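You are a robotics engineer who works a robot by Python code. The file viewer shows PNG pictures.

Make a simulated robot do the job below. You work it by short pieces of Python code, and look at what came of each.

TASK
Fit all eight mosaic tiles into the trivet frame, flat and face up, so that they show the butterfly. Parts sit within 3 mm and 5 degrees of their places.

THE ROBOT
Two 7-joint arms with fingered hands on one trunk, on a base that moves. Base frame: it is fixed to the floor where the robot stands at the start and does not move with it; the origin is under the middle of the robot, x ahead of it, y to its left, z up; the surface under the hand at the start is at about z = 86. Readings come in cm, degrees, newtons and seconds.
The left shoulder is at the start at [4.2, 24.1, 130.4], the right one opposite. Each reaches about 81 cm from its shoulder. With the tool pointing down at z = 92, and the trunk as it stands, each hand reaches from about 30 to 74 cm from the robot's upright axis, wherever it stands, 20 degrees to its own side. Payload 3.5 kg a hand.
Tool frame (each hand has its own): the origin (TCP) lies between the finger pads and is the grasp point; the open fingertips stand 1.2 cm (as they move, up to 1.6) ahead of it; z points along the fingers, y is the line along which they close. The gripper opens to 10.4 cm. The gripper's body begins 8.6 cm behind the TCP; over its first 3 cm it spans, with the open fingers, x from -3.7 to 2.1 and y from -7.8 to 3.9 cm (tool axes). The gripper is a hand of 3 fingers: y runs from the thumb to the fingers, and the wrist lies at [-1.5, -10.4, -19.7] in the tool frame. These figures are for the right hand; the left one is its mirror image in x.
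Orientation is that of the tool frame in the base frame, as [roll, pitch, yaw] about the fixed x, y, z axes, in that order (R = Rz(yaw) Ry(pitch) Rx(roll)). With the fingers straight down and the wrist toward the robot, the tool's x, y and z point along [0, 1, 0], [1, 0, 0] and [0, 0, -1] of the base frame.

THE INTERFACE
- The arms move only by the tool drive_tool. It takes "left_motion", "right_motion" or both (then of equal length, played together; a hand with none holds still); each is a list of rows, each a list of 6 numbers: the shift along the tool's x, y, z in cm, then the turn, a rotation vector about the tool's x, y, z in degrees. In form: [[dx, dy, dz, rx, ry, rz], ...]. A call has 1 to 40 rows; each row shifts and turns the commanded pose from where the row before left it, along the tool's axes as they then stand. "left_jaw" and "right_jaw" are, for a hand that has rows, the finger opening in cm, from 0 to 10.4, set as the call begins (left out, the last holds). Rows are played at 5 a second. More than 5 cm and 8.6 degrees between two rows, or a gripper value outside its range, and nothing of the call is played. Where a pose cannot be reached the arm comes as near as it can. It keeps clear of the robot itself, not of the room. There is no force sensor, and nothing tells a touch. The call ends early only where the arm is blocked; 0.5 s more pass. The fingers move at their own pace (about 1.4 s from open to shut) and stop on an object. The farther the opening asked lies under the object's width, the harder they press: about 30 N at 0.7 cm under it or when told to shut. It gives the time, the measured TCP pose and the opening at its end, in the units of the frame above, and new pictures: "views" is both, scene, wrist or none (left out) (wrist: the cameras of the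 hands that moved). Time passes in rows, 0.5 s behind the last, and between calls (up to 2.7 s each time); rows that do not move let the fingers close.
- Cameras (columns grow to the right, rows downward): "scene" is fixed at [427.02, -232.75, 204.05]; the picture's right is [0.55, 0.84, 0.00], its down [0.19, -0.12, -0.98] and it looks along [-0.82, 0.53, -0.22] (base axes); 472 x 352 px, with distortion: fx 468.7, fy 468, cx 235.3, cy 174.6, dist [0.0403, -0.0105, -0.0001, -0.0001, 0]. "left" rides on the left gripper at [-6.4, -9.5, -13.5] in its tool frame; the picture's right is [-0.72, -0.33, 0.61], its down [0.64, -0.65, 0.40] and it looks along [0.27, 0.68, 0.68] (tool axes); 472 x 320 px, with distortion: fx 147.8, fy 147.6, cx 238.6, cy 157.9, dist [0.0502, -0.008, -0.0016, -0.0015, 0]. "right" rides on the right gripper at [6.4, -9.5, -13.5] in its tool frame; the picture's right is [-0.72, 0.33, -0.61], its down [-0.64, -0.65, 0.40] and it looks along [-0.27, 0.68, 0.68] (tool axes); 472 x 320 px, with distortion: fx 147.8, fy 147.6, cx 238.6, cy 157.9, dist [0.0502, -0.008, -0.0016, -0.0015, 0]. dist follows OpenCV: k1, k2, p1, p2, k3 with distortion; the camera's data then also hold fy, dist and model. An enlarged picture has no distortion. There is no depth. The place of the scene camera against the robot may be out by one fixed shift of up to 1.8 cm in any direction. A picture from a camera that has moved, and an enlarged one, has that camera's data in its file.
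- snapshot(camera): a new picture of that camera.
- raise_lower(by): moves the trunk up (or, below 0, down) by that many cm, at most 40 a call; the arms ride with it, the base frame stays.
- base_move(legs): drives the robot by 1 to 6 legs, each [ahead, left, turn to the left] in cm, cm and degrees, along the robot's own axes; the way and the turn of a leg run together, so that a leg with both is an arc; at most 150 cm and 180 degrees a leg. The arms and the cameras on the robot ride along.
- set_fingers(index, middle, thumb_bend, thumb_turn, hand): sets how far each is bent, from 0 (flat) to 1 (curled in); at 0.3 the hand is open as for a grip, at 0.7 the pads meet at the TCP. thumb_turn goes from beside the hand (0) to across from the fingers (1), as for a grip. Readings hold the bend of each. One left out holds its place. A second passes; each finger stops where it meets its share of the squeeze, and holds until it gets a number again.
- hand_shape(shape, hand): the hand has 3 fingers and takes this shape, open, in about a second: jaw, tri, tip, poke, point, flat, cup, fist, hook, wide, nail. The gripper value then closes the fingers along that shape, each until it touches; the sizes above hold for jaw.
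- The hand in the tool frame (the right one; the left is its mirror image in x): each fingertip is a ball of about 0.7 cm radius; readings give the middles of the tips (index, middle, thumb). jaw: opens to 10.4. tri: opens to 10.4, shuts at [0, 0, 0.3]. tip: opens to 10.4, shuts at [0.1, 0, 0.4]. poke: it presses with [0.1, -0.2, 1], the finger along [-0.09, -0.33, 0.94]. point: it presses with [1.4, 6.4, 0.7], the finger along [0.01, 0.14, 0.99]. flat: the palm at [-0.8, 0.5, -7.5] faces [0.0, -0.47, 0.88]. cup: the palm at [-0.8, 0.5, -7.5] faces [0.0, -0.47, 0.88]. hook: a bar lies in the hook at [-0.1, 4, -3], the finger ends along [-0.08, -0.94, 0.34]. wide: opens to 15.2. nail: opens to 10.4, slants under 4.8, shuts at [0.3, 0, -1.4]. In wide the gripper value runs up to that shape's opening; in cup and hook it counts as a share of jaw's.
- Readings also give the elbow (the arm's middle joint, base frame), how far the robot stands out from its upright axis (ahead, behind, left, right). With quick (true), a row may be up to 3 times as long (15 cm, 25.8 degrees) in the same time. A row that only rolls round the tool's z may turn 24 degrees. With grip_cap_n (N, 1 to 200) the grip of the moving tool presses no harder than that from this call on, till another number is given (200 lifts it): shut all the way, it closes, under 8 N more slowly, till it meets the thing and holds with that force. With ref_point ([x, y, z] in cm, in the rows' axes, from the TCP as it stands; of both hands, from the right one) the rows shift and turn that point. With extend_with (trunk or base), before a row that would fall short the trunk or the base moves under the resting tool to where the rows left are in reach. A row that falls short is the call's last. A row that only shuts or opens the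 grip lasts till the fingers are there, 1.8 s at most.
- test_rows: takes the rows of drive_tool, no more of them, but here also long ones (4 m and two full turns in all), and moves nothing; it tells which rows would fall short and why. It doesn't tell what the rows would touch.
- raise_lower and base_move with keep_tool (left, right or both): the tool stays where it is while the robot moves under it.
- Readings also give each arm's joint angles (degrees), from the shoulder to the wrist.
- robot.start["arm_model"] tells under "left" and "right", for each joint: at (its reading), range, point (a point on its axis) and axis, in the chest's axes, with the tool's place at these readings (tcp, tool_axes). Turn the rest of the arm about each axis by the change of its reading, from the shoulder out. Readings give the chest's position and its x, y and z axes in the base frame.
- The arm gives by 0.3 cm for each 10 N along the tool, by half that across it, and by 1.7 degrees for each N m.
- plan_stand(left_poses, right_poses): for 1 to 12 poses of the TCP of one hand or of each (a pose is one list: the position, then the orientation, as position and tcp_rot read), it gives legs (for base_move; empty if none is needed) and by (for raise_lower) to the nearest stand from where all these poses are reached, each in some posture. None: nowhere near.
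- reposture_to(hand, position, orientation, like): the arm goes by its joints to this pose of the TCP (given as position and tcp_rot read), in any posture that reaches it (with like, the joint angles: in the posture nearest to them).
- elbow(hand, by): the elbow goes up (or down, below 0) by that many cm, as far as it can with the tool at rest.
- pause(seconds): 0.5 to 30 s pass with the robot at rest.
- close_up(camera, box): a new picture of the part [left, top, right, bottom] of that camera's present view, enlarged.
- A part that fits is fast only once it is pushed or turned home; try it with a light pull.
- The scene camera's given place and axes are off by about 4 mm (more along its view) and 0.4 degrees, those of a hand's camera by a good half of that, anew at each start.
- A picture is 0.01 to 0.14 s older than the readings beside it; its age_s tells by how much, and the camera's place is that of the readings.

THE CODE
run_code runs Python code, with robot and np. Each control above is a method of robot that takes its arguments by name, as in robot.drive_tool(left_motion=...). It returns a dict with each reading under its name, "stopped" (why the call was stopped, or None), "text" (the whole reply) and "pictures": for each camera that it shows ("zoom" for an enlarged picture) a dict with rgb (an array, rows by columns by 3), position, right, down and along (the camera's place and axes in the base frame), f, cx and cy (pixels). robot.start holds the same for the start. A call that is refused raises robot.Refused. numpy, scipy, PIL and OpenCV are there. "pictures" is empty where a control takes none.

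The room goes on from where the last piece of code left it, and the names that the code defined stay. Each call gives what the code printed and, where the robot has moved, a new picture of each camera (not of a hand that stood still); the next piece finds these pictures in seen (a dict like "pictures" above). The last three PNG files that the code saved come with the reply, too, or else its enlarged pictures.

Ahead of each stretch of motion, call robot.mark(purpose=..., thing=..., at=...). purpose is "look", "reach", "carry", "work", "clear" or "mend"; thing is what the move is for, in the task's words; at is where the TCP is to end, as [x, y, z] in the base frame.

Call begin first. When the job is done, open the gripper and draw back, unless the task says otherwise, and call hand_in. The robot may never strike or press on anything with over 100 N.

Request:
begin()

```text
The code runs in /workdir/runs/start0.
clock: 0.0
left_position: [37.51, 28.41, 109.54]
left_tcp_rot: [-179.9, -0.1, 89.9]
left_width: 10.38
left_shape: jaw
left_bend: [0.3, 0.3, 0.3, 0.97]
left_fingertips: [[-0.59, 5.76, 0.31], [1.06, 5.9, 0.33], [0.06, -5.94, 0.13]]
left_joint angles: [19.3, 41.6, -1.1, 143.8, 40.7, -110.1, 35.5]
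left_elbow: [13.4, 44.04, 109.46]
right_position: [54.05, -9.37, 114.1]
right_tcp_rot: [180.0, -0.1, 90.0]
right_width: 10.39
right_shape: jaw
right_bend: [0.3, 0.3, 0.3, 0.97]
right_fingertips: [[0.59, 5.74, 0.31], [-1.05, 5.92, 0.43], [0.04, -5.87, 0.21]]
right_joint angles: [58.0, 7.8, -33.9, 100.2, 17.1, -110.0, 37.1]
right_elbow: [30.25, -26.78, 115.12]
trunk travel left (down, up): [-40.0, 35.4]
robot x, y, heading: [0.14, 0.11, 0.2]
stands out: [61.6, 24.0, 51.5, 32.9]
chest position: [2.22, 0.05, 130.6]
chest axes: [[0.9981, 0.0, -0.0616], [0.0, 1.0, 0.0], [0.0616, 0.0, 0.9981]]
at 0 s; pictures: scene, right, left
```

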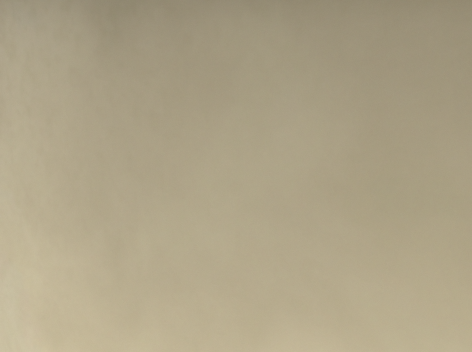

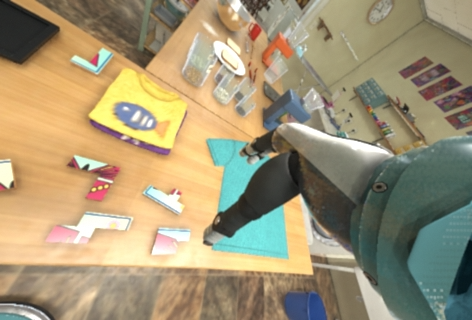

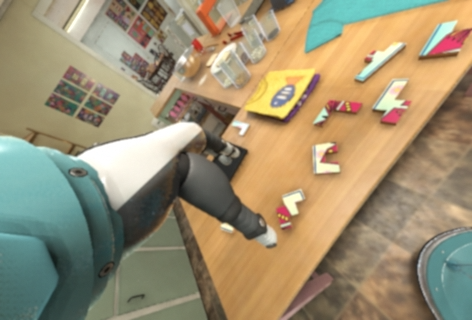

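```python
from PIL import Image
import cv2
print(robot.start.keys())
for k,v in robot.start['pictures'].items():
    print(k,{a:b for a,b in v.items() if a!='rgb'}, v['rgb'].shape)
print(robot.start['arm_model'])
for k in ['left','right']:
    im=Image.fromarray(robot.start['pictures'][k]['rgb']); im.resize((im.width*3,im.height*3),Image.LANCZOS).save(k+'.png')
```

```text
dict_keys(['stopped', 'text', 'clock', 'left_position', 'left_tcp_rot', 'left_width', 'left_shape', 'left_bend', 'left_fingertips', 'left_joint angles', 'left_elbow', 'right_position', 'right_tcp_rot', 'right_width', 'right_shape', 'right_bend', 'right_fingertips', 'right_joint angles', 'right_elbow', 'trunk travel left (down, up)', 'robot x, y, heading', 'stands out', 'chest position', 'chest axes', 'pictures', 'arm_model'])
scene {'position': array([ 427.02, -232.75,  204.05]), 'right': array([0.548 , 0.8365, 0.    ]), 'down': array([ 0.1852, -0.1213, -0.9752]), 'along': array([-0.8158,  0.5344, -0.2213]), 'f': 468.7, 'cx': 235.3, 'cy': 174.6, 'fy': 468.0, 'dist': array([ 0.0403, -0.0105, -0.0001, -0.0001,  0.    ]), 'model': 'radial', 'age_s': 0.1} (352, 472, 3)
right {'position': array([ 44.56,  -2.89, 127.53]), 'right': array([ 0.3262, -0.7199,  0.6126]), 'down': array([-0.6539, -0.6399, -0.4039]), 'along': array([ 0.6828, -0.2688, -0.6795]), 'f': 147.8, 'cx': 238.6, 'cy': 157.9, 'fy': 147.6, 'dist': array([ 0.0502, -0.008 , -0.0016, -0.0015,  0.    ]), 'model': 'radial', 'age_s': 0.045} (320, 472, 3)
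left {'position': array([ 27.98,  22.02, 123.12]), 'right': array([-0.3288, -0.7184, -0.613 ]), 'down': array([-0.6527,  0.642 , -0.4024]), 'along': array([ 0.6826,  0.2679, -0.6799]), 'f': 147.8, 'cx': 238.6, 'cy': 157.9, 'fy': 147.6, 'dist': array([ 0.0502, -0.008 , -0.0016, -0.0015,  0.    ]), 'model': 'radial', 'age_s': 0.016} (320, 472, 3)
{'left': {'at': [19.34, 41.63, -1.12, 143.81, 40.75, -110.06, 35.45], 'range': [[-66.0, 170.0], [-23.0, 147.0], [-147.0, 147.0], [2.0, 144.0], [-164.0, 164.0], [-115.0, 115.0], [-172.0, 172.0]], 'point': [[2.0, 17.35, 0.0], [2.0, 24.05, 0.0], [4.24, 30.06, -6.38], [12.19, 44.05, -20.35], [18.01, 40.29, -14.06], [24.82, 29.97, 0.28], [28.39, 29.97, -3.91]], 'axis': [[0.0, -1.0, 0.0], [0.9436, 0.0, 0.3312], [-0.2476, -0.6643, 0.7052], [0.2016, -0.7473, -0.6332], [-0.3597, 0.5448, -0.7575], [-0.4419, -0.8145, -0.3759], [-0.6486, 0.0006, 0.7611]], 'slides': [False, False, False, False, False, False, False], 'tcp': [36.43, 28.45, -18.78], 'tool_axes': [[0.0005, 1.0, -0.0004], [0.9982, -0.0005, 0.0599], [0.0599, -0.0004, -0.9982]]}, 'right': {'at': [58.03, 7.84, -33.86, 100.2, 17.06, -109.99, 37.09], 'range': [[-66.0, 170.0], [-23.0, 147.0], [-147.0, 147.0], [2.0, 144.0], [-164.0, 164.0], [-115.0, 115.0], [-172.0, 172.0]], 'point': [[2.0, -17.35, 0.0], [2.0, -24.05, 0.0], [9.6, -25.29, -4.75], [28.79, -26.58, -13.91], [34.52, -21.63, -8.41], [41.1, -10.89, 5.73], [44.67, -10.89, 1.55]], 'axis': [[0.0, -1.0, 0.0], [-0.5295, 0.0, -0.8483], [0.8404, -0.1364, -0.5245], [0.1989, -0.8226, 0.5326], [0.3474, 0.5674, 0.7466], [0.459, -0.7971, 0.3923], [0.6497, 0.0001, -0.7602]], 'slides': [False, False, False, False, False, False, False], 'tcp': [52.73, -9.38, -13.32], 'tool_axes': [[-0.0007, 1.0, -0.0005], [0.9981, 0.0007, 0.0614], [0.0614, -0.0004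, -0.9981]]}}
at 0 s; pictures: left.png, right.png
```

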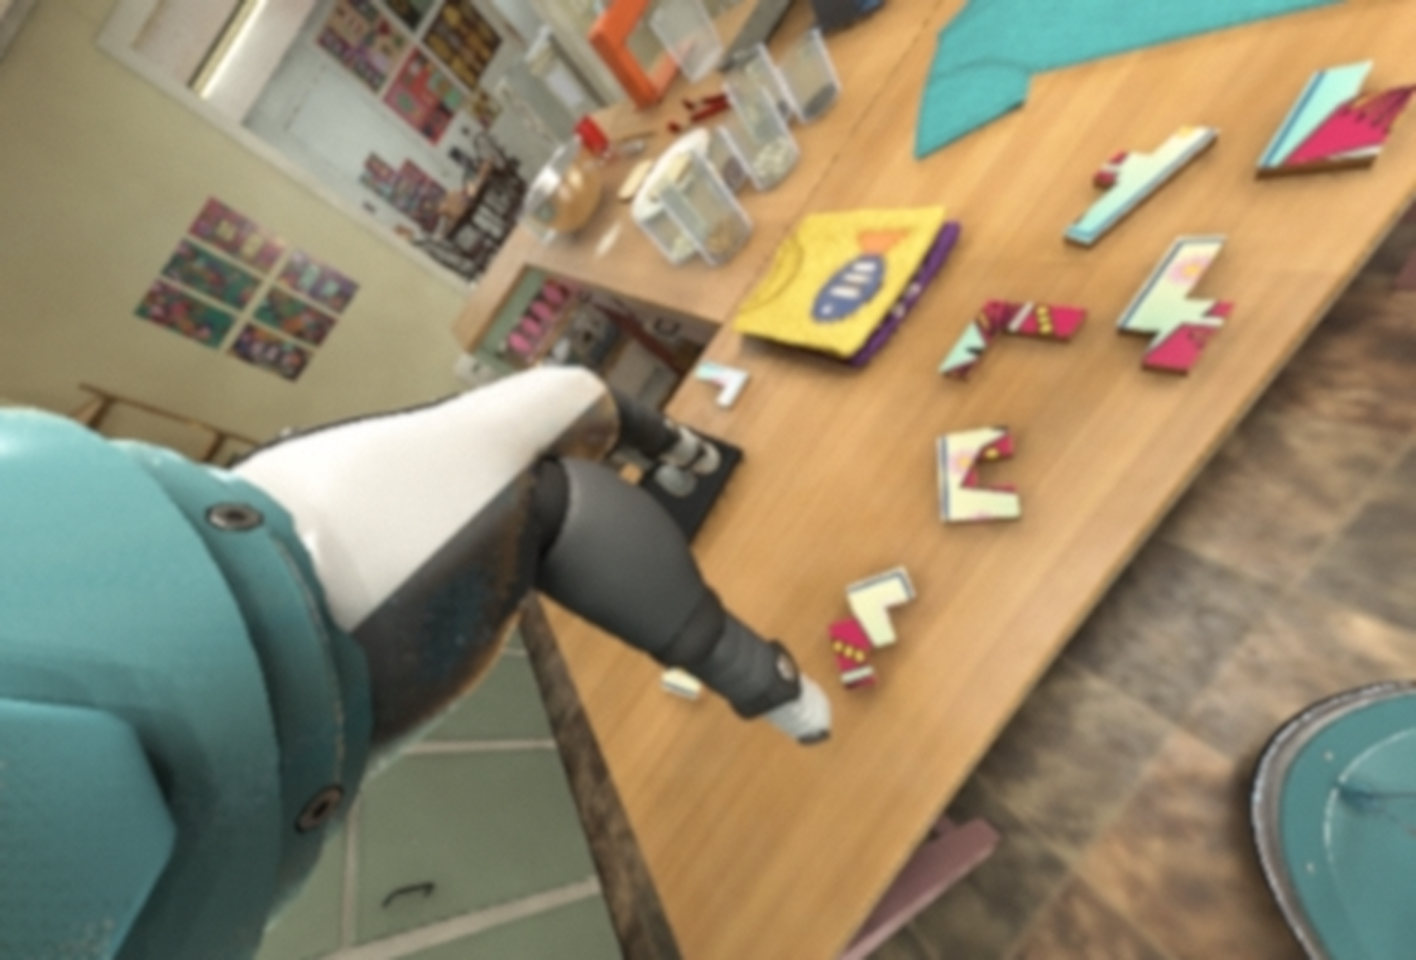

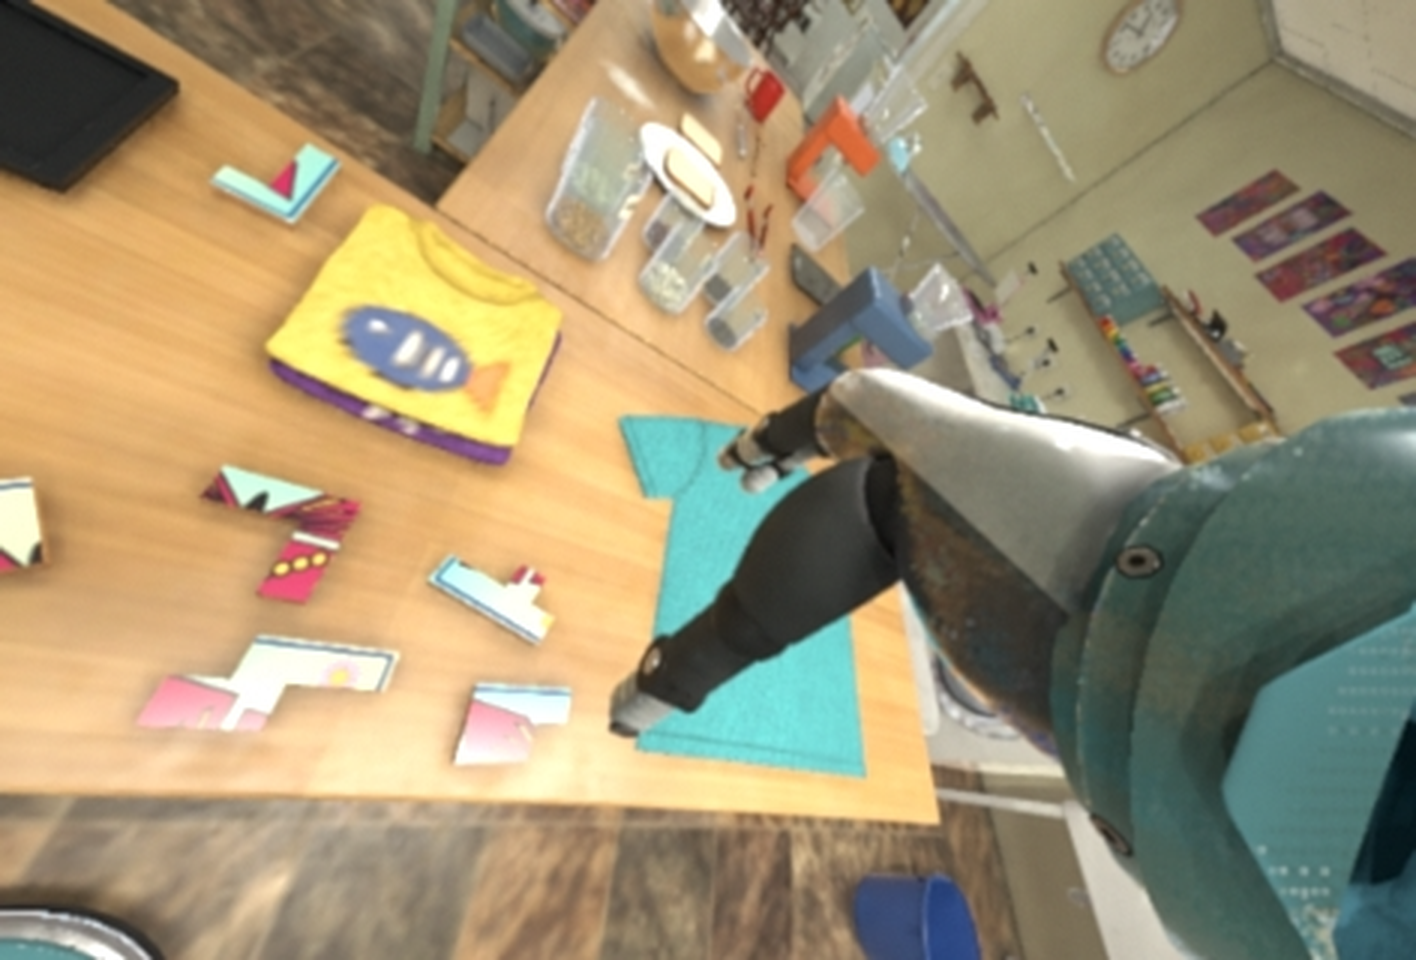

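```python
r=robot.close_up(camera='right',box=[0,100,200,280])
print(r['text']); z=r['pictures']['zoom']; print({a:b for a,b in z.items() if a!='rgb'}, z['rgb'].shape)
r=robot.close_up(camera='right',box=[0,0,80,60])
z=r['pictures']['zoom']; print({a:b for a,b in z.items() if a!='rgb'}, z['rgb'].shape)
r=robot.snapshot(camera='scene')
```

```text
1.81 times; it has an f, cx and cy of its own
{'position': array([ 44.56,  -2.89, 127.53]), 'right': array([ 0.3262, -0.7199,  0.6126]), 'down': array([-0.6539, -0.6399, -0.4039]), 'along': array([ 0.6828, -0.2688, -0.6795]), 'f': 267.7, 'cx': 419.4, 'cy': 103.5, 'age_s': 0.045} (319, 472, 3)
{'position': array([ 44.56,  -2.89, 127.53]), 'right': array([ 0.3262, -0.7199,  0.6126]), 'down': array([-0.6539, -0.6399, -0.4039]), 'along': array([ 0.6828, -0.2688, -0.6795]), 'f': 829.6, 'cx': 1265.8, 'cy': 823.6, 'age_s': 0.045} (319, 472, 3)
at 0 s; pictures: 002_zoom.png, 003_zoom.png
```

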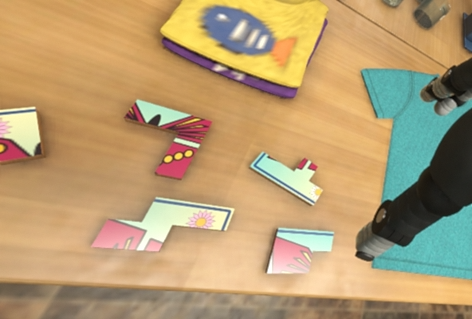

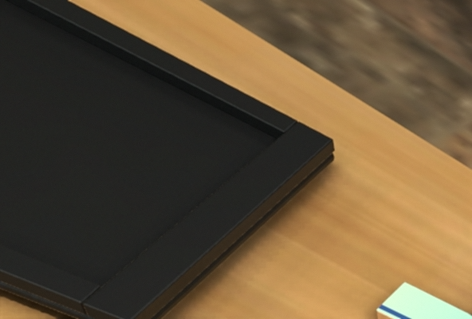

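```python
from scipy.spatial.transform import Rotation as Rot
def proj(pic,P):
    P=np.asarray(P,float); d=P-pic['position']
    x=d@pic['right']; y=d@pic['down']; z=d@pic['along']
    z=np.where(z<1e-3,np.nan,z)
    x=x/z;y=y/z
    if 'dist' in pic:
        k1,k2,p1,p2,k3=pic['dist']; r2=x*x+y*y
        r2=np.where(r2>4.5,np.nan,r2)
        s=1+k1*r2+k2*r2*r2+k3*r2**3
        x,y=x*s+2*p1*x*y+p2*(r2+2*x*x), y*s+p1*(r2+2*y*y)+2*p2*x*y
    return np.stack([pic['cx']+pic['f']*x, pic['cy']+pic.get('fy',pic['f'])*y],-1)
def ray(pic,uv):
    uv=np.asarray(uv,float).reshape(-1,2)
    if 'dist' in pic:
        K=np.array([[pic['f'],0,pic['cx']],[0,pic.get('fy',pic['f']),pic['cy']],[0,0,1]])
        n=cv2.undistortPointsIter(uv.reshape(-1,1,2),K,np.array(pic['dist']),None,None,(3,100,1e-9)).reshape(-1,2)
    else:
        n=(uv-[pic['cx'],pic['cy']])/pic['f']
    return n[:,:1]*pic['right']+n[:,1:]*pic['down']+pic['along']
def hit(pic,uv,z):
    d=ray(pic,uv); t=(z-pic['position'][2])/d[:,2]
    return pic['position']+d*t[:,None]
def zooms(cam,boxes):
    return [robot.close_up(camera=cam,box=[float(v) for v in b])['pictures']['zoom'] for b in boxes]
def grid_boxes(l,t,r,b,w=79,h=53,ov=0.2):
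    nx=max(1,int(np.ceil((r-l-w)/(w*(1-ov))))+1); ny=max(1,int(np.ceil((b-t-h)/(h*(1-ov))))+1)
    return [[x,y,x+w,y+h] for y in np.linspace(t,max(t,b-h),ny) for x in np.linspace(l,max(l,r-w),nx)]
def ortho(pics,x0,x1,y0,y1,z,ppc):
    # image: up = +x, left = +y
    H=int(round((x1-x0)*ppc));W=int(round((y1-y0)*ppc))
    X=x1-(np.arange(H)+.5)/ppc; Y=y1-(np.arange(W)+.5)/ppc
    P=np.stack([np.repeat(X[:,None],W,1),np.repeat(Y[None],H,0),np.full((H,W),float(z))],-1)
    acc=np.zeros((H,W,3));ws=np.zeros((H,W))
    for p in pics:
        uv=proj(p,P); uv=np.nan_to_num(uv,nan=-100).astype(np.float32)
        h,w=p['rgb'].shape[:2]
        wt=np.clip(np.minimum(np.minimum(uv[...,0]-1,w-2-uv[...,0]),np.minimum(uv[...,1]-1,h-2-uv[...,1])),0,None)**2*(p['f']/150)**4
        if wt.max()==0: continue
        im=cv2.remap(p['rgb'],uv[...,0],uv[...,1],cv2.INTER_CUBIC)
        acc+=im*wt[...,None];ws+=wt
    return (acc/np.maximum(ws,1e-9)[...,None]).astype(np.uint8)
def draw_grid(im,x0,x1,y0,y1,ppc,step=5):
    im=im.copy()
    for x in np.arange(np.ceil(x0/step)*step,x1,step):
        r=int((x1-x)*ppc); cv2.line(im,(0,r),(8,r),(255,255,255),1); cv2.putText(im,'%g'%x,(9,r+4),0,0.4,(255,255,255),1)
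        for y in np.arange(np.ceil(y0/step)*step,y1,step):
            c=int((y1-y)*ppc); cv2.drawMarker(im,(c,r),(0,0,255),cv2.MARKER_CROSS,5,1)
    for y in np.arange(np.ceil(y0/step)*step,y1,step):
        c=int((y1-y)*ppc); cv2.line(im,(c,0),(c,8),(255,255,255),1); cv2.putText(im,'%g'%y,(c-8,20),0,0.4,(255,255,255),1)
    return im
import time
t=time.time()
ZR0=zooms('right',grid_boxes(0,0,230,275))
ZL0=zooms('left',grid_boxes(170,10,472,300))
print(len(ZR0),len(ZL0),time.time()-t)
ext=(25,100,-40,70)
for n,Z in (('r',ZR0),('l',ZL0)):
    o=ortho(Z,*ext,86.8,12); Image.fromarray(draw_grid(o,*ext,12)).save('o_'+n+'.png')
```

```text
28 35 24.5341956615448
at 0 s; pictures: o_r.png, o_l.png
```

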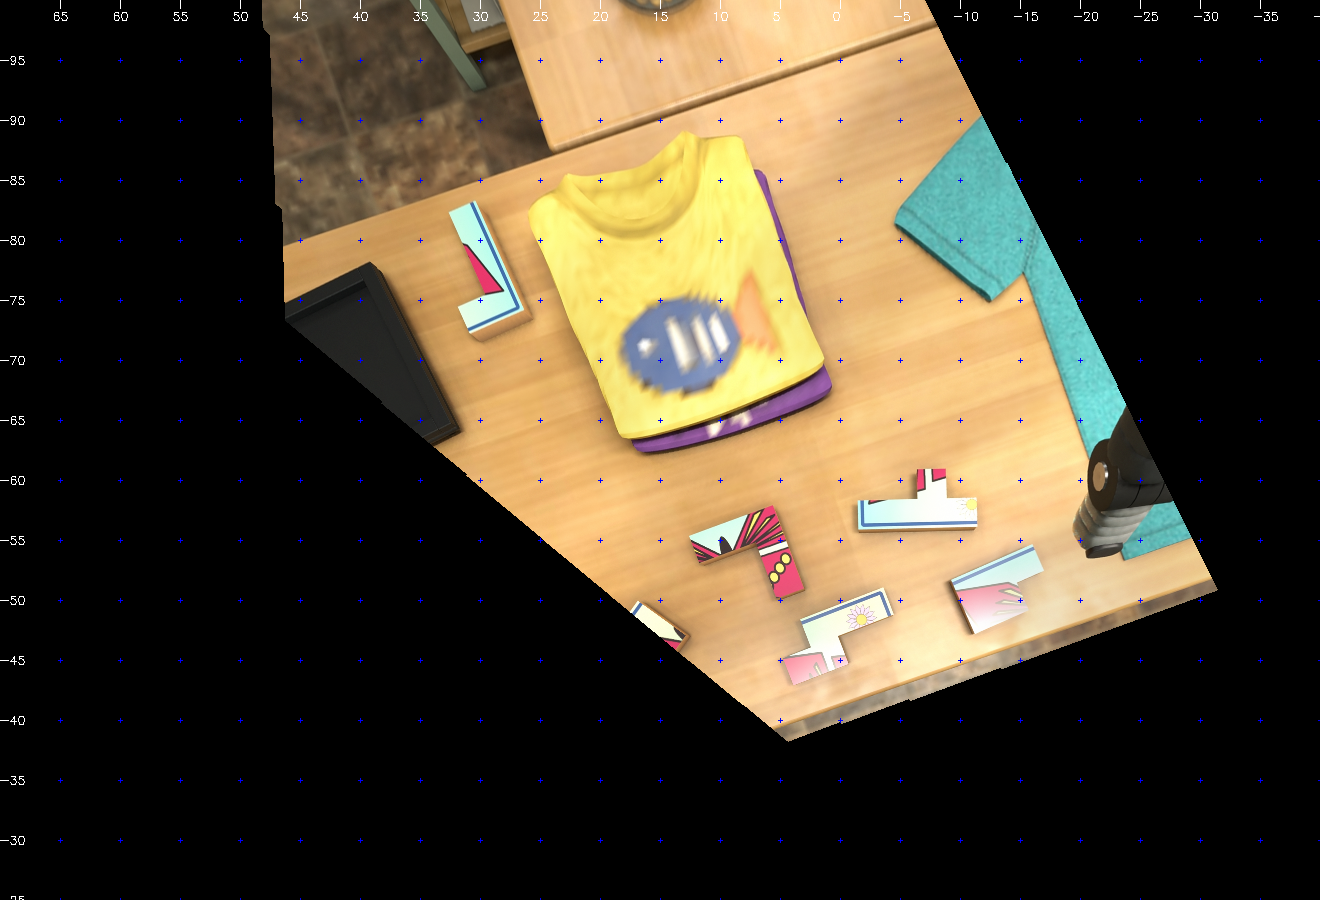

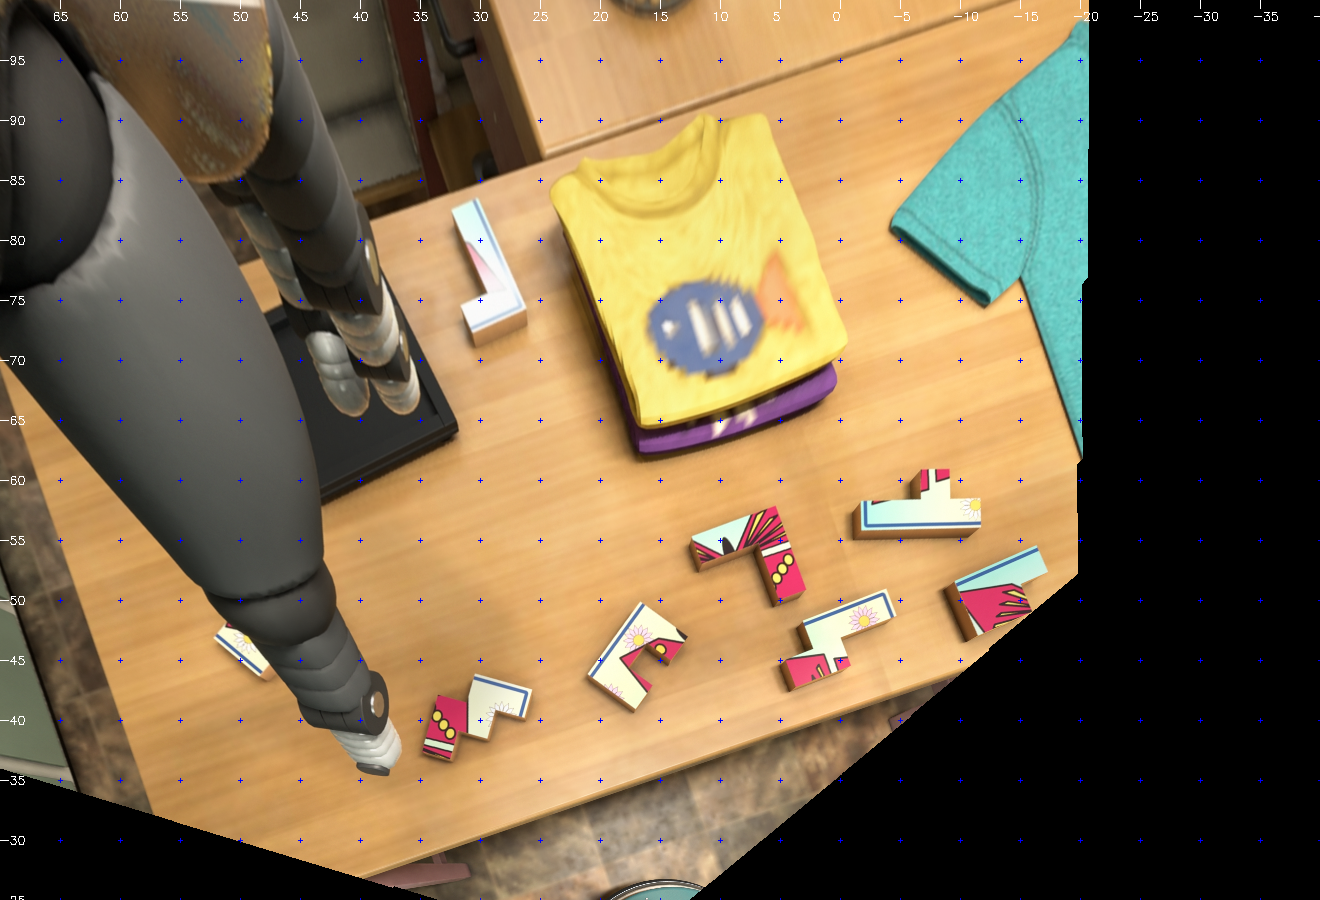

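```python
ext=(34,64,-20,37)
for n,Z in (('r',ZR0),('l',ZL0)):
    o=ortho(Z,*ext,87.0,26); Image.fromarray(draw_grid(o,*ext,26)).save('o_'+n+'.png')
```

```text
at 0 s; pictures: o_r.png, o_l.png
```

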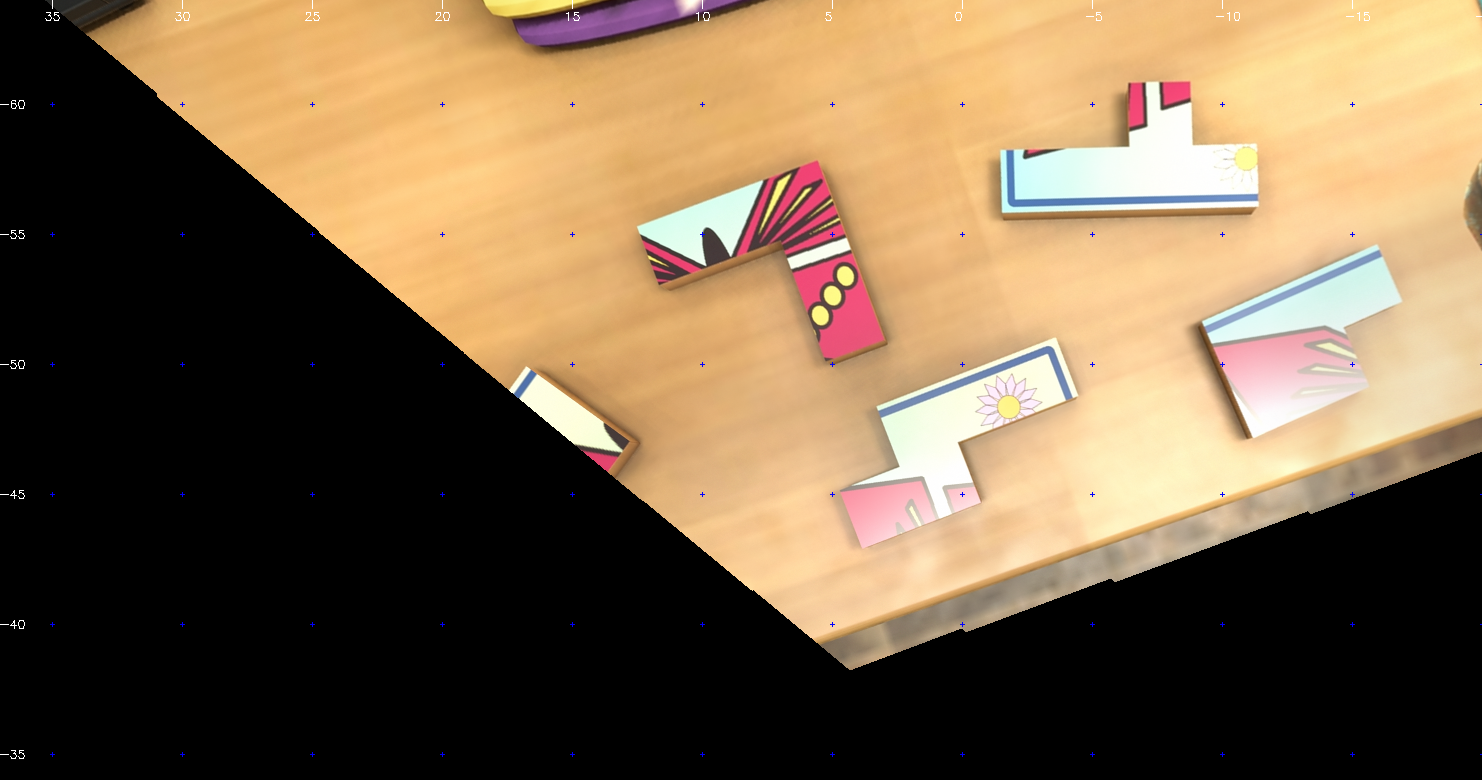

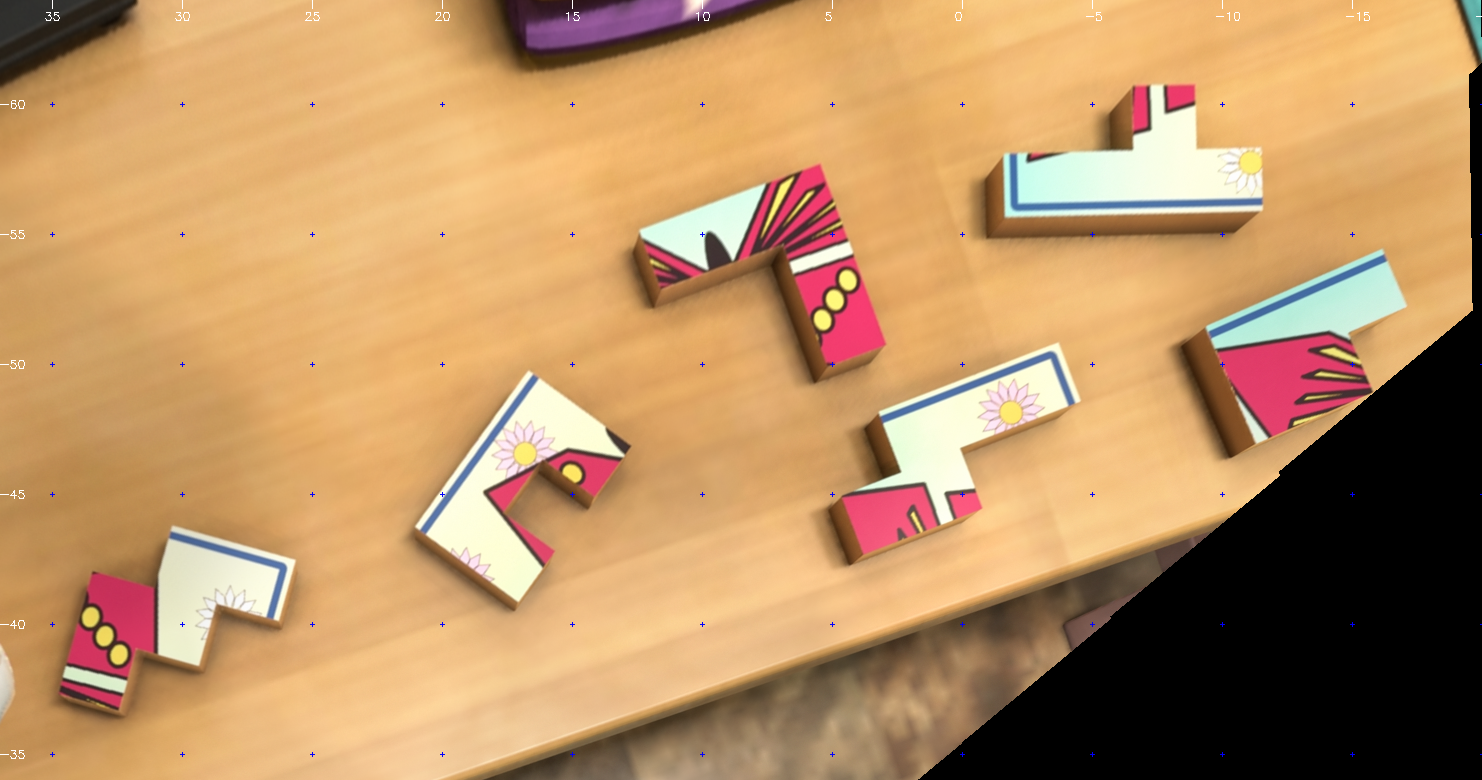

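```python
from scipy.optimize import least_squares
AM=robot.start['arm_model']
def fk(hand,q,full=False):
    m=AM[hand]; R=np.eye(3); t=np.zeros(3); pts=[];axs=[]
    for i in range(7):
        a=np.array(m['axis'][i]);a=a/np.linalg.norm(a); p=np.array(m['point'][i])
        pts.append(R@p+t);axs.append(R@a)
        Ri=cv2.Rodrigues(a*np.radians(q[i]-m['at'][i]))[0]
        t=R@(p-Ri@p)+t; R=R@Ri
    P=R@np.array(m['tcp'])+t; T=R@np.array(m['tool_axes']).T
    return (P,T,np.array(pts),np.array(axs)) if full else (P,T)
def ik(hand,P,T,q0,margin=2,iters=80):
    rg=np.array(AM[hand]['range']); lo=rg[:,0]+margin; hi=rg[:,1]-margin
    q=np.clip(np.array(q0,float),lo,hi)
    for it in range(iters):
        p,t,pts,ax=fk(hand,q,True)
        e=np.r_[P-p,20*cv2.Rodrigues(T@t.T)[0].ravel()]
        if np.linalg.norm(e)<0.03: return q,0.0
        J=np.r_[np.cross(ax,p-pts).T,20*ax.T]
        free=np.ones(7,bool)
        for k in range(3):
            Jf=J*free
            dq=np.degrees(Jf.T@np.linalg.solve(Jf@Jf.T+1.0*np.eye(6),e))
            bad=((q<=lo+1e-6)&(dq<0))|((q>=hi-1e-6)&(dq>0))
            if not bad.any(): break
            free&=~bad
        m=np.abs(dq).max()
        if m>20: dq*=20/m
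        if m<0.01: break
        q=np.clip(q+dq,lo,hi)
    return q,np.linalg.norm(e)
def Rdown(psi,tilt=0):
    # psi: heading of the tool's y (thumb->fingers) in the base frame
    c,s=np.cos(np.radians(psi)),np.sin(np.radians(psi))
    y=np.array([c,s,0]);z=np.array([0,0,-1.]);x=np.cross(y,z)
    return np.stack([x,y,z],1)@Rot.from_euler('x',tilt,degrees=True).as_matrix()
S=robot.start
C0=np.array(S['chest position']);CA=np.array(S['chest axes']).T
for h in ('left','right'):
    p,T=fk(h,S[h+'_joint angles']); print(C0+CA@p,S[h+'_position'])
def yaw_range(hand,pos,C=C0,A=CA):
    P=A.T@(np.array(pos)-C); out=[]
    q0=S[hand+'_joint angles']
    best=None
    for ps0 in (0,-30,30,-60,60):
        q,e=ik(hand,P,A.T@Rdown(ps0),q0)
        if e<0.1: best=(q,ps0);break
    if best is None: return None
    for sg in (-1,1):
        q,ps=best
        while abs(ps)<300:
            q2,e=ik(hand,P,A.T@Rdown(ps+sg*5),q)
            if e>0.1: break
            q=q2;ps+=sg*5
        out.append(ps)
    return out
for x in (35,45,55,65):
    print(x,[(y,yaw_range('left',(x,y,88))) for y in (-15,0,15,30,45)])
print(hit(S['pictures']['left'],[[418,270],[425,245],[450,230],[425,300]],20))
```

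```text
[ 37.41603362  28.51384616 109.58963879] [37.51, 28.41, 109.54]
[ 53.99385024  -9.27531261 114.01888586] [54.05, -9.37, 114.1]
35 [(-15, [-140, 20]), (0, [-250, 60]), (15, [-260, 90]), (30, [-240, 125]), (45, [-185, 245])]
45 [(-15, [-100, 10]), (0, [-145, 90]), (15, [-210, 100]), (30, [-195, 200]), (45, [-95, 170])]
55 [(-15, None), (0, [-85, 50]), (15, [-95, 90]), (30, [-80, 110]), (45, [-45, 105])]
65 [(-15, None), (0, None), (15, [-40, 35]), (30, [-25, 55]), (45, [25, 30])]
[[17.83307588 16.16454    20.        ]
 [23.19034214  7.50386245 20.        ]
 [24.17811474 -2.57122077 20.        ]
 [10.56017906 21.88057298 20.        ]]
at 0 s; pictures: none, as the robot has not moved
```

```python
def pose6(P,T): return [float(v) for v in P]+[float(v) for v in Rot.from_matrix(T).as_euler('xyz',degrees=True)]
for P,ps in [((66,45,88),27),((62,53,88),117),((62,53,88),-63),((72,42,88),27),((77,29,87),-63),((77,29,87),27),((75,24,88),0),((85,24,88),0),((40,30,87),165),((45,17,87),-126)]:
    r=robot.plan_stand(left_poses=[pose6(P,Rdown(ps))])
    print(P,ps,r['text'])
ZLf=zooms('left',[[250,230,400,320],[340,150,472,320],[160,160,300,320]])
ext=(-10,90,-70,90)
o=ortho([S['pictures']['left']]+ZLf,*ext,0,7); Image.fromarray(draw_grid(o,*ext,7,10)).save('floor.png')
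Image.fromarray(np.vstack([z['rgb'][:320,:472] for z in ZLf])).save('fl2.png')
```

```text
(66, 45, 88) 27 legs: []
by: -30.0
(62, 53, 88) 117 legs: [[22.5, 7.5, 0.0]]
by: 0.0
(62, 53, 88) -63 legs: [[15.0, 15.0, 0.0]]
by: -10.0
(72, 42, 88) 27 legs: [[15.0, 0.0, 0.0]]
by: -10.0
(77, 29, 87) -63 legs: [[22.5, 15.0, 0.0]]
by: -10.0
(77, 29, 87) 27 legs: [[7.5, 0.0, 0.0]]
by: -30.0
(75, 24, 88) 0 legs: [[15.0, 0.0, 0.0]]
by: -10.0
(85, 24, 88) 0 legs: [[30.0, 0.0, 0.0]]
by: 0.0
(40, 30, 87) 165 legs: []
by: -10.0
(45, 17, 87) -126 legs: []
by: -20.0
at 0 s; pictures: scene, floor.png, fl2.png
```

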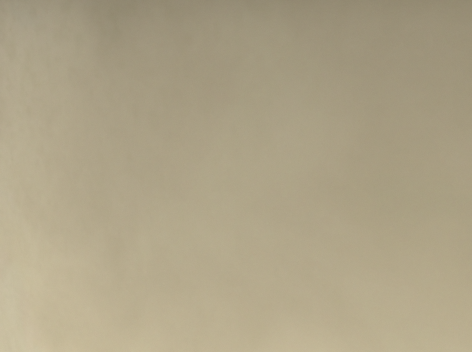

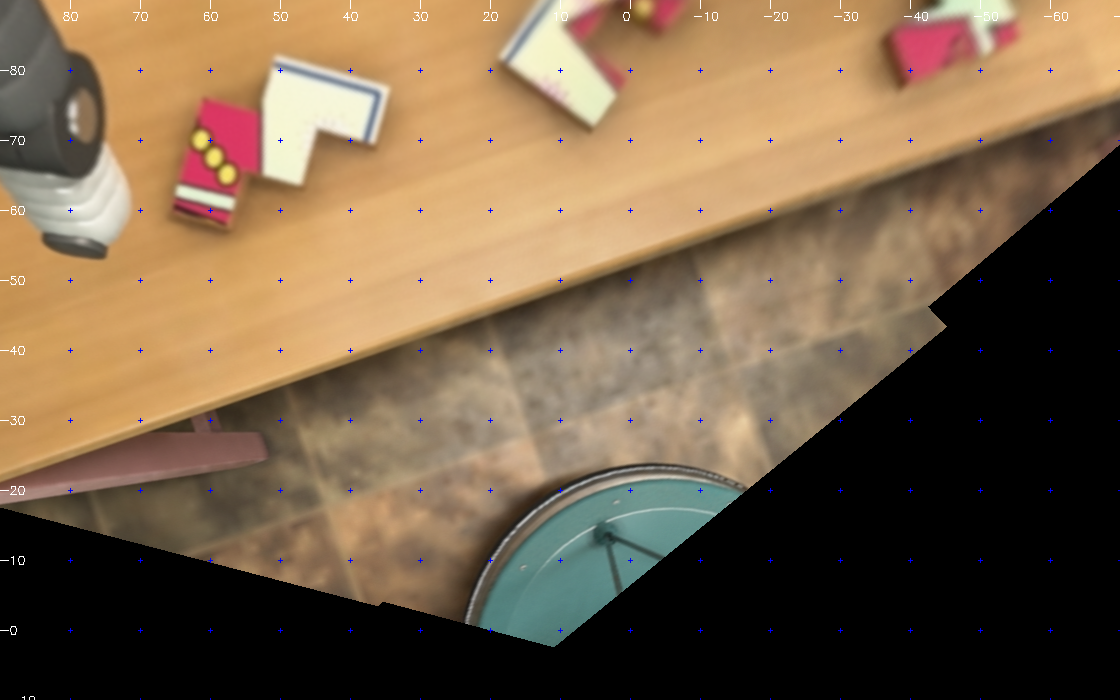

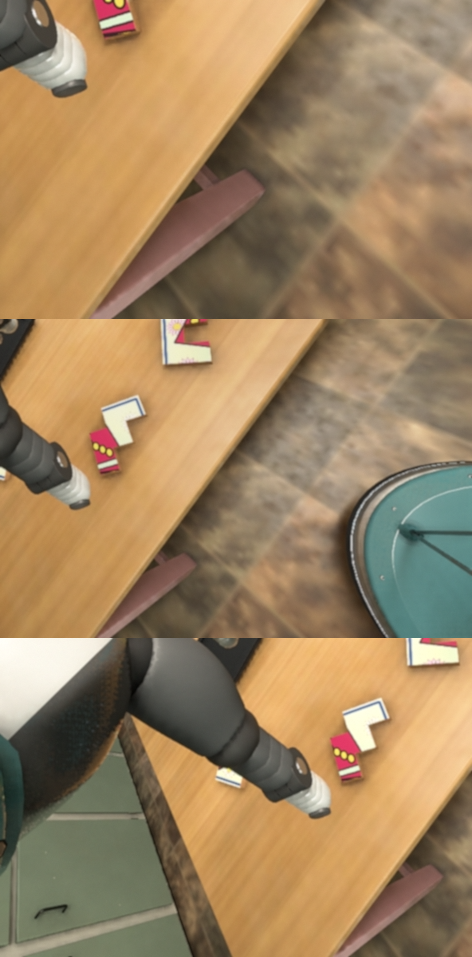

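```python
def Rof(st,h): return Rot.from_euler('xyz',st[h+'_tcp_rot'],degrees=True).as_matrix()
def Pof(st,h): return np.array(st[h+'_position'],float)
def rel_row(P0,T0,P1,T1): return [float(v) for v in np.r_[T0.T@(P1-P0),Rot.from_matrix(T0.T@T1).as_rotvec(degrees=True)]]
for x in (68,72,74,76,78,80,82,84,88):
    r=robot.test_rows(left_motion=[rel_row(Pof(S,'left'),Rof(S,'left'),np.array([x,24,88.]),Rdown(0))])
    print(x,r['text'])
print({k:v for k,v in r.items() if k not in('text','pictures')})
for x in (64,66,68,70,72): print(x,ik('left',CA.T@(np.array([x,24,88.])-C0),CA.T@Rdown(0),S['left_joint angles']))
```

```text
68 every row is in reach
left fingertips at the last pose, as now bent (base frame): [[73.7, 23.4, 87.7], [73.8, 25.1, 87.6], [62.0, 24.0, 87.8]]
72 left hand would fall short: row 1 (row 1: the arm is stretched; short by 3.5 cm and 0.0 degrees; the last pose is in reach with the trunk moved by -15.0 cm; with extend_with the robot looks for a place from which the rows are in reach)
left fingertips at the last pose, as now bent (base frame): [[77.7, 23.4, 87.8], [77.8, 25.1, 87.6], [66.0, 24.0, 87.8]]
74 left hand would fall short: row 1 (row 1: the arm is stretched; short by 5.4 cm and 0.0 degrees; the last pose is in reach with the trunk moved by -20.0 cm; with extend_with the robot looks for a place from which the rows are in reach)
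left fingertips at the last pose, as now bent (base frame): [[79.7, 23.4, 87.7], [79.8, 25.1, 87.6], [68.0, 24.0, 87.8]]
76 left hand would fall short: row 1 (row 1: the arm is stretched; short by 7.3 cm and 0.0 degrees; the last pose is in reach with the trunk moved by -25.0 cm; with extend_with the robot looks for a place from which the rows are in reach)
left fingertips at the last pose, as now bent (base frame): [[81.7, 23.4, 87.7], [81.8, 25.1, 87.6], [70.0, 24.0, 87.8]]
78 left hand would fall short: row 1 (row 1: the arm is stretched; short by 9.2 cm and 0.0 degrees; the last pose is in reach with the trunk moved by -30.0 cm; with extend_with the robot looks for a place from which the rows are in reach)
left fingertips at the last pose, as now bent (base frame): [[83.7, 23.4, 87.8], [83.8, 25.1, 87.6], [72.0, 24.0, 87.8]]
80 left hand would fall short: row 1 (row 1: the arm is stretched; short by 11.1 cm and 0.0 degrees; the last pose is in reach with the trunk moved by -25.0 cm; with extend_with the robot looks for a place from which the rows are in reach)
left fingertips at the last pose, as now bent (base frame): [[85.7, 23.5, 87.7], [85.8, 25.2, 87.6], [74.0, 24.0, 87.8]]
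82 left hand would fall short: row 1 (row 1: the arm is stretched; short by 12.9 cm and 0.0 degrees; the last pose is in reach with the trunk moved by -30.0 cm; with extend_with the robot looks for a place from which the rows are in reach)
left fingertips at the last pose, as now bent (base frame): [[87.7, 23.5, 87.8], [87.8, 25.2, 87.7], [76.0, 24.0, 87.9]]
84 left hand would fall short: row 1 (row 1: the arm is stretched; short by 14.8 cm and 0.0 degrees; no clear posture reaches the last pose from here; it does with the base 10.0 cm ahead and 0.0 to the left and the trunk moved by -30.0; with extend_with the robot looks for a place from which the rows are in reach)
left fingertips at the last pose, as now bent (base frame): [[89.7, 23.5, 87.8], [89.8, 25.2, 87.6], [78.0, 24.0, 87.8]]
88 left hand would fall short: row 1 (row 1: the arm is stretched; short by 18.8 cm and 0.0 degrees; no clear posture reaches the last pose from here; it does with the base 10.0 cm ahead and 0.0 to the left and the trunk moved by -30.0; with extend_with the robot looks for a place from which the rows are in reach)
left fingertips at the last pose, as now bent (base frame): [[93.7, 23.5, 87.8], [93.8, 25.2, 87.7], [82.0, 24.0, 87.9]]
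{'stopped': None, 'left hand would fall short': 'row 1 (row 1: the arm is stretched; short by 18.8 cm and 0.0 degrees; no clear posture reaches the last pose from here; it does with the base 10.0 cm ahead and 0.0 to the left and the trunk moved by -30.0; with extend_with the robot looks for a place from which the rows are in reach)', 'left fingertips at the last pose, as now bent (base frame)': [[93.7, 23.5, 87.8], [93.8, 25.2, 87.7], [82.0, 24.0, 87.9]]}
64 (array([ 46.23428579,  14.46589526, -28.23200079,  53.74764862,
        19.31216045, -53.56653479,  15.98634857]), 0.0)
66 (array([ 51.8656124 ,  11.55306018, -28.59796781,  42.33716592,
        20.71065135, -48.92228033,  12.85380404]), 0.0)
68 (array([ 60.69295929,   6.70866809, -28.36177541,  23.0305873 ,
        23.580255  , -40.5492215 ,   6.80912273]), 0.0)
70 (array([ 70.46497582,  12.80762394, -96.32362518,  23.77045346,
        76.91158106, -29.62121247,  22.3728632 ]), np.float64(2.475706232616843))
72 (array([ 70.24547071,  13.0720119 , -99.68194359,  24.2442652 ,
        79.05021644, -27.92398418,  23.95335352]), np.float64(5.064562138602428))
at 0 s; pictures: scene
```

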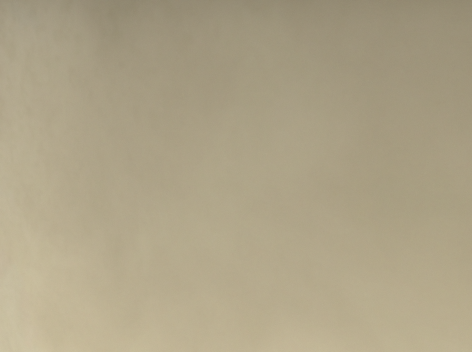

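```python
a=zooms('right',[[0,25,60,66],[20,10,70,44],[66,44,120,80]])+zooms('left',[[205,135,255,169],[345,35,415,90],[205,205,255,239]])
im=np.vstack([np.hstack([cv2.resize(z['rgb'],(472,320)) for z in a[:3]]),np.hstack([cv2.resize(z['rgb'],(472,320)) for z in a[3:]])])
Image.fromarray((255*(im/255.)**0.6).astype(np.uint8)).save('a.png')
print([z['f'] for z in a])
```

```text
[1206.9, 1458.3, 1344.3, 1387.7, 885.6, 1403.7]
at 0 s; pictures: a.png
```

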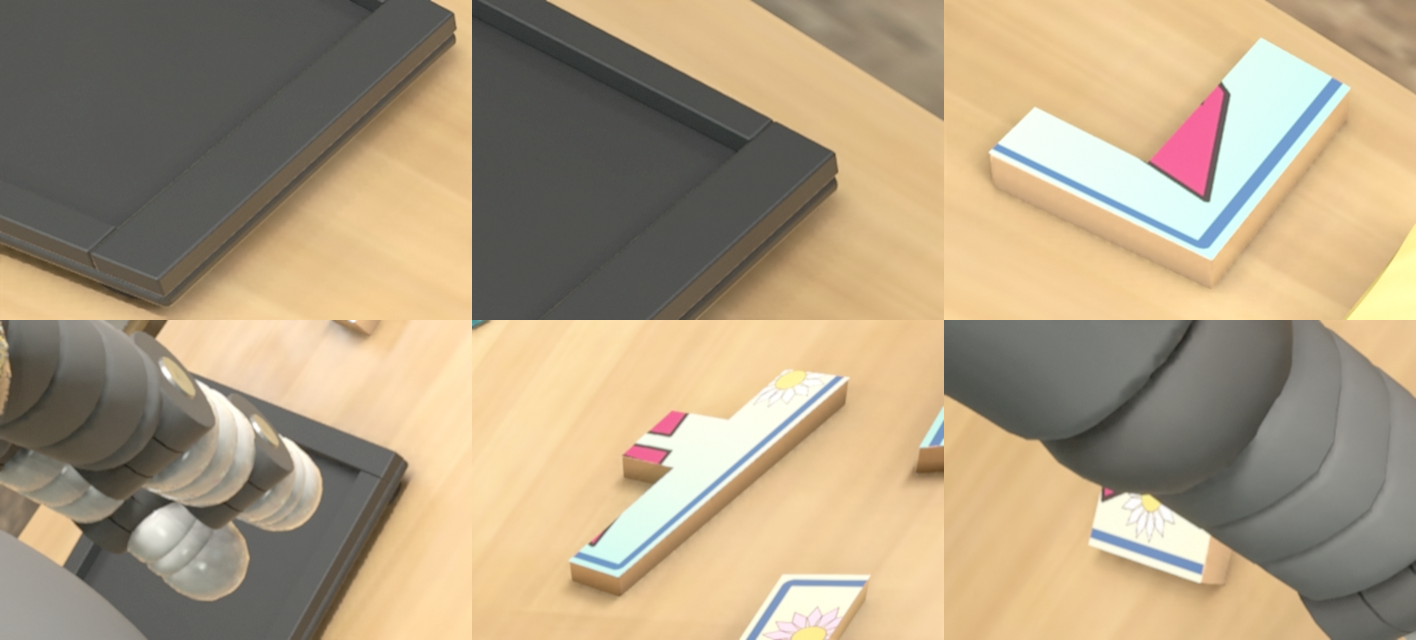

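```python
from scipy.ndimage import gaussian_filter1d, map_coordinates
LAY=["YPPPLLLL","YPPVVVNL","YYWZZVNN","YWWZUVUN","WWZZUUUN"]
CELLS={k:[(r,c) for r in range(5) for c in range(8) if LAY[r][c]==k] for k in 'YPLVNWZU'}
PITCH=2.5; INSET=0.06; TH=1.2
# picture axes: a = up, b = left, origin at the middle of the picture (in cells)
def ab(c,r): return np.array([2.5-r,4.0-c])
COM={k:np.mean([ab(c+.5,r+.5) for r,c in v],0) for k,v in CELLS.items()}
def outline(k):
    cs=set(CELLS[k]); E={}
    for r,c in cs:   # counter-clockwise seen from above
        if (r-1,c) not in cs: E[(c+1,r)]=(c,r)
        if (r,c-1) not in cs: E[(c,r)]=(c,r+1)
        if (r+1,c) not in cs: E[(c,r+1)]=(c+1,r+1)
        if (r,c+1) not in cs: E[(c+1,r+1)]=(c+1,r)
    p=next(iter(E)); L=[p]
    while E[L[-1]]!=p: L.append(E[L[-1]])
    L=np.array([ab(*q) for q in L]); d0=L-np.roll(L,1,0); d1=np.roll(L,-1,0)-L
    keep=np.abs(d0[:,0]*d1[:,1]-d0[:,1]*d1[:,0])>.5
    n=lambda d: np.stack([d[:,1],-d[:,0]],1)
    return L[keep]-COM[k], (n(d0)+n(d1))[keep]
OUT={k:outline(k) for k in CELLS}
def poly(k,pitch=None,inset=None):
    V,N=OUT[k]; return V*(pitch or PITCH)-N*(INSET if inset is None else inset)
def Rz(a): return Rot.from_euler('z',a,degrees=True).as_matrix()
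def sample(pics,P):
    acc=np.zeros(P.shape[:-1]+(3,));ws=np.zeros(P.shape[:-1])
    for p in pics:
        uv=np.nan_to_num(proj(p,P),nan=-100).astype(np.float32); h,w=p['rgb'].shape[:2]
        wt=np.clip(np.minimum(np.minimum(uv[...,0]-1,w-2-uv[...,0]),np.minimum(uv[...,1]-1,h-2-uv[...,1])),0,None)**2*(p['f']/150)**4
        if wt.max()==0: continue
        im=cv2.remap(p['rgb'].astype(np.float32),uv[...,0],uv[...,1],cv2.INTER_CUBIC)
        acc+=im*wt[...,None];ws+=wt
    return acc/np.maximum(ws,1e-9)[...,None], ws>0
def rect(pics,R,t,half,ppc):
    ha,hb=(half,half) if np.isscalar(half) else half
    A=ha-(np.arange(int(2*ha*ppc))+.5)/ppc; B=hb-(np.arange(int(2*hb*ppc))+.5)/ppc
    P=t+A[:,None,None]*R[:,0]+B[None,:,None]*R[:,1]
    return np.clip(sample(pics,P)[0],0,255).astype(np.uint8)
def edge_samples(V,step=0.2,end=0.2):
    out=[]
    for i in range(len(V)):
        p,q=V[i],V[(i+1)%len(V)]; L=np.linalg.norm(q-p); d=(q-p)/L
        for s in np.linspace(end,L-end,max(2,int((L-2*end)/step)+1)): out.append((i,s/L,*(p+d*s),d[1],-d[0]))
    return np.array(out)
def find_edges(pics,R,t,V,win,thr=12,sig=None):
    es=edge_samples(V); ds=0.01; s=np.arange(-win-.06,win+.0601,ds)
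    p=es[:,2:4];n=es[:,4:6];d=np.stack([-n[:,1],n[:,0]],1)
    prof=0;ok=True
    for o in (-.05,0,.05):
        Q=p[:,None]+d[:,None]*o+n[:,None]*s[None,:,None]
        c,v=sample(pics,t+Q@R[:,:2].T); prof=prof+c/3; ok=ok&v.all(1)
    g=np.linalg.norm(gaussian_filter1d(prof,sig or 2.0,axis=1,order=1),axis=2)*10
    g2=g*np.exp(-.5*(s/(win*0.9))**2); g2[:,:6]=0;g2[:,-6:]=0
    j=g2.argmax(1); off=np.zeros(len(j)); 
    for i in range(len(j)):
        k=j[i]
        while 0<k<len(s)-1 and max(g[i,k-1],g[i,k+1])>g[i,k]: k+= 1 if g[i,k+1]>g[i,k-1] else -1
        if k<3 or k>len(s)-4 or g[i,k]<thr: ok[i]=False; continue
        den=g[i,k-1]-2*g[i,k]+g[i,k+1]; off[i]=s[k]+(ds*.5*(g[i,k-1]-g[i,k+1])/den if den<0 else 0)
    Q=p+n*off[:,None]; W=t+Q@R[:,:2].T
    return es[ok],W[ok]
def resid(cam,W,es,R,t,V):
    D=W-cam; lam=((t-cam)@R[:,2])/(D@R[:,2]); Q=(cam+D*lam[:,None]-t)@R[:,:2]
    i=es[:,0].astype(int)
    return ((Q-V[i])*es[:,4:6]).sum(1)
def fit_flat(pics,k,x,z,wins=(.35,.2,.1,.07),V=None):
    x=np.array(x,float); cam=pics[0]['position']; V=poly(k) if V is None else V
    for w in wins:
        es,W=find_edges(pics,Rz(x[2]),np.r_[x[:2],z],V,w)
        r=least_squares(lambda y: resid(cam,W,es,Rz(y[2]),np.r_[y[:2],z],V),x,loss='cauchy',f_scale=w/5); x=r.x
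    return x,es,W,r.fun
def overlay(pics,R,t,V,W=None,half=6.2,ppc=38,label=''):
    im=rect(pics,R,t,half,ppc).copy(); ha,hb=(half,half) if np.isscalar(half) else half
    f=lambda Q: np.stack([(hb-Q[:,1])*ppc-.5,(ha-Q[:,0])*ppc-.5],1)
    for v in (V if isinstance(V,list) else [V]): cv2.polylines(im,[np.round(f(v)*16).astype(np.int32)],True,(0,200,0),1,cv2.LINE_AA,4)
    if W is not None:
        cam=pics[0]['position'];D=W-cam; lam=((t-cam)@R[:,2])/(D@R[:,2]); Q=(cam+D*lam[:,None]-t)@R[:,:2]
        for q in f(Q): cv2.circle(im,(int(round(q[0]*16)),int(round(q[1]*16))),16,(0,0,255),-1,cv2.LINE_AA,4)
    cv2.putText(im,label,(4,16),0,.5,(255,255,255),1); return im
def from_corner(k,c,r,xy,yaw): return np.r_[np.array(xy)-Rz(yaw)[:2,:2]@((ab(c,r)-COM[k])*PITCH),yaw]
px=lambda u,v:(64-v/26,37-u/26)
T0={'V':from_corner('V',6,1,px(822,162),20),'P':from_corner('P',1,0,px(1204,328),24),'Y':from_corner('Y',0,0,px(1003,219),91),
    'N':from_corner('N',8,5,px(1059,342),111),'W':from_corner('W',0,5,px(297,560),165),'U':from_corner('U',4,5,px(530,370),-126),
    'L':from_corner('L',8,0,(74,26.4),-63)}
ims=[];obs0={}
for k in T0:
    for n,Z in (('l',ZL0),('r',ZR0)):
        if n=='r' and k in 'WU': continue
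        x,es,W,f=fit_flat(Z,k,T0[k],87.0); obs0[k,n]=(x,es,W)
        print(k,n,x.round(2),len(es),np.median(np.abs(f)).round(3))
        ims.append(overlay(Z,Rz(x[2]),np.r_[x[:2],87.0],poly(k),W,ppc=30,label=k+n))
Image.fromarray(np.vstack([np.hstack(ims[i:i+4]) for i in (0,4,8)])).save('a.png')
```

```text
V l [54.24  7.07 20.05] 136 0.019
V r [54.38  7.15 20.18] 136 0.011
P l [ 50.53 -13.27  23.56] 105 0.018
P r [ 50.91 -13.03  23.82] 113 0.01
Y l [57.45 -6.84 91.38] 134 0.011
Y r [57.63 -6.68 91.31] 134 0.006
N l [ 46.87   0.37 111.  ] 134 0.02
N r [ 47.11   0.44 111.24] 134 0.011
W l [ 40.52  30.53 164.34] 132 0.021
U l [  45.43   17.11 -125.99] 135 0.022
L l [ 76.93  29.77 -66.21] 113 0.018
L r [ 76.98  29.89 -65.92] 92 0.002
at 0 s; pictures: a.png
```

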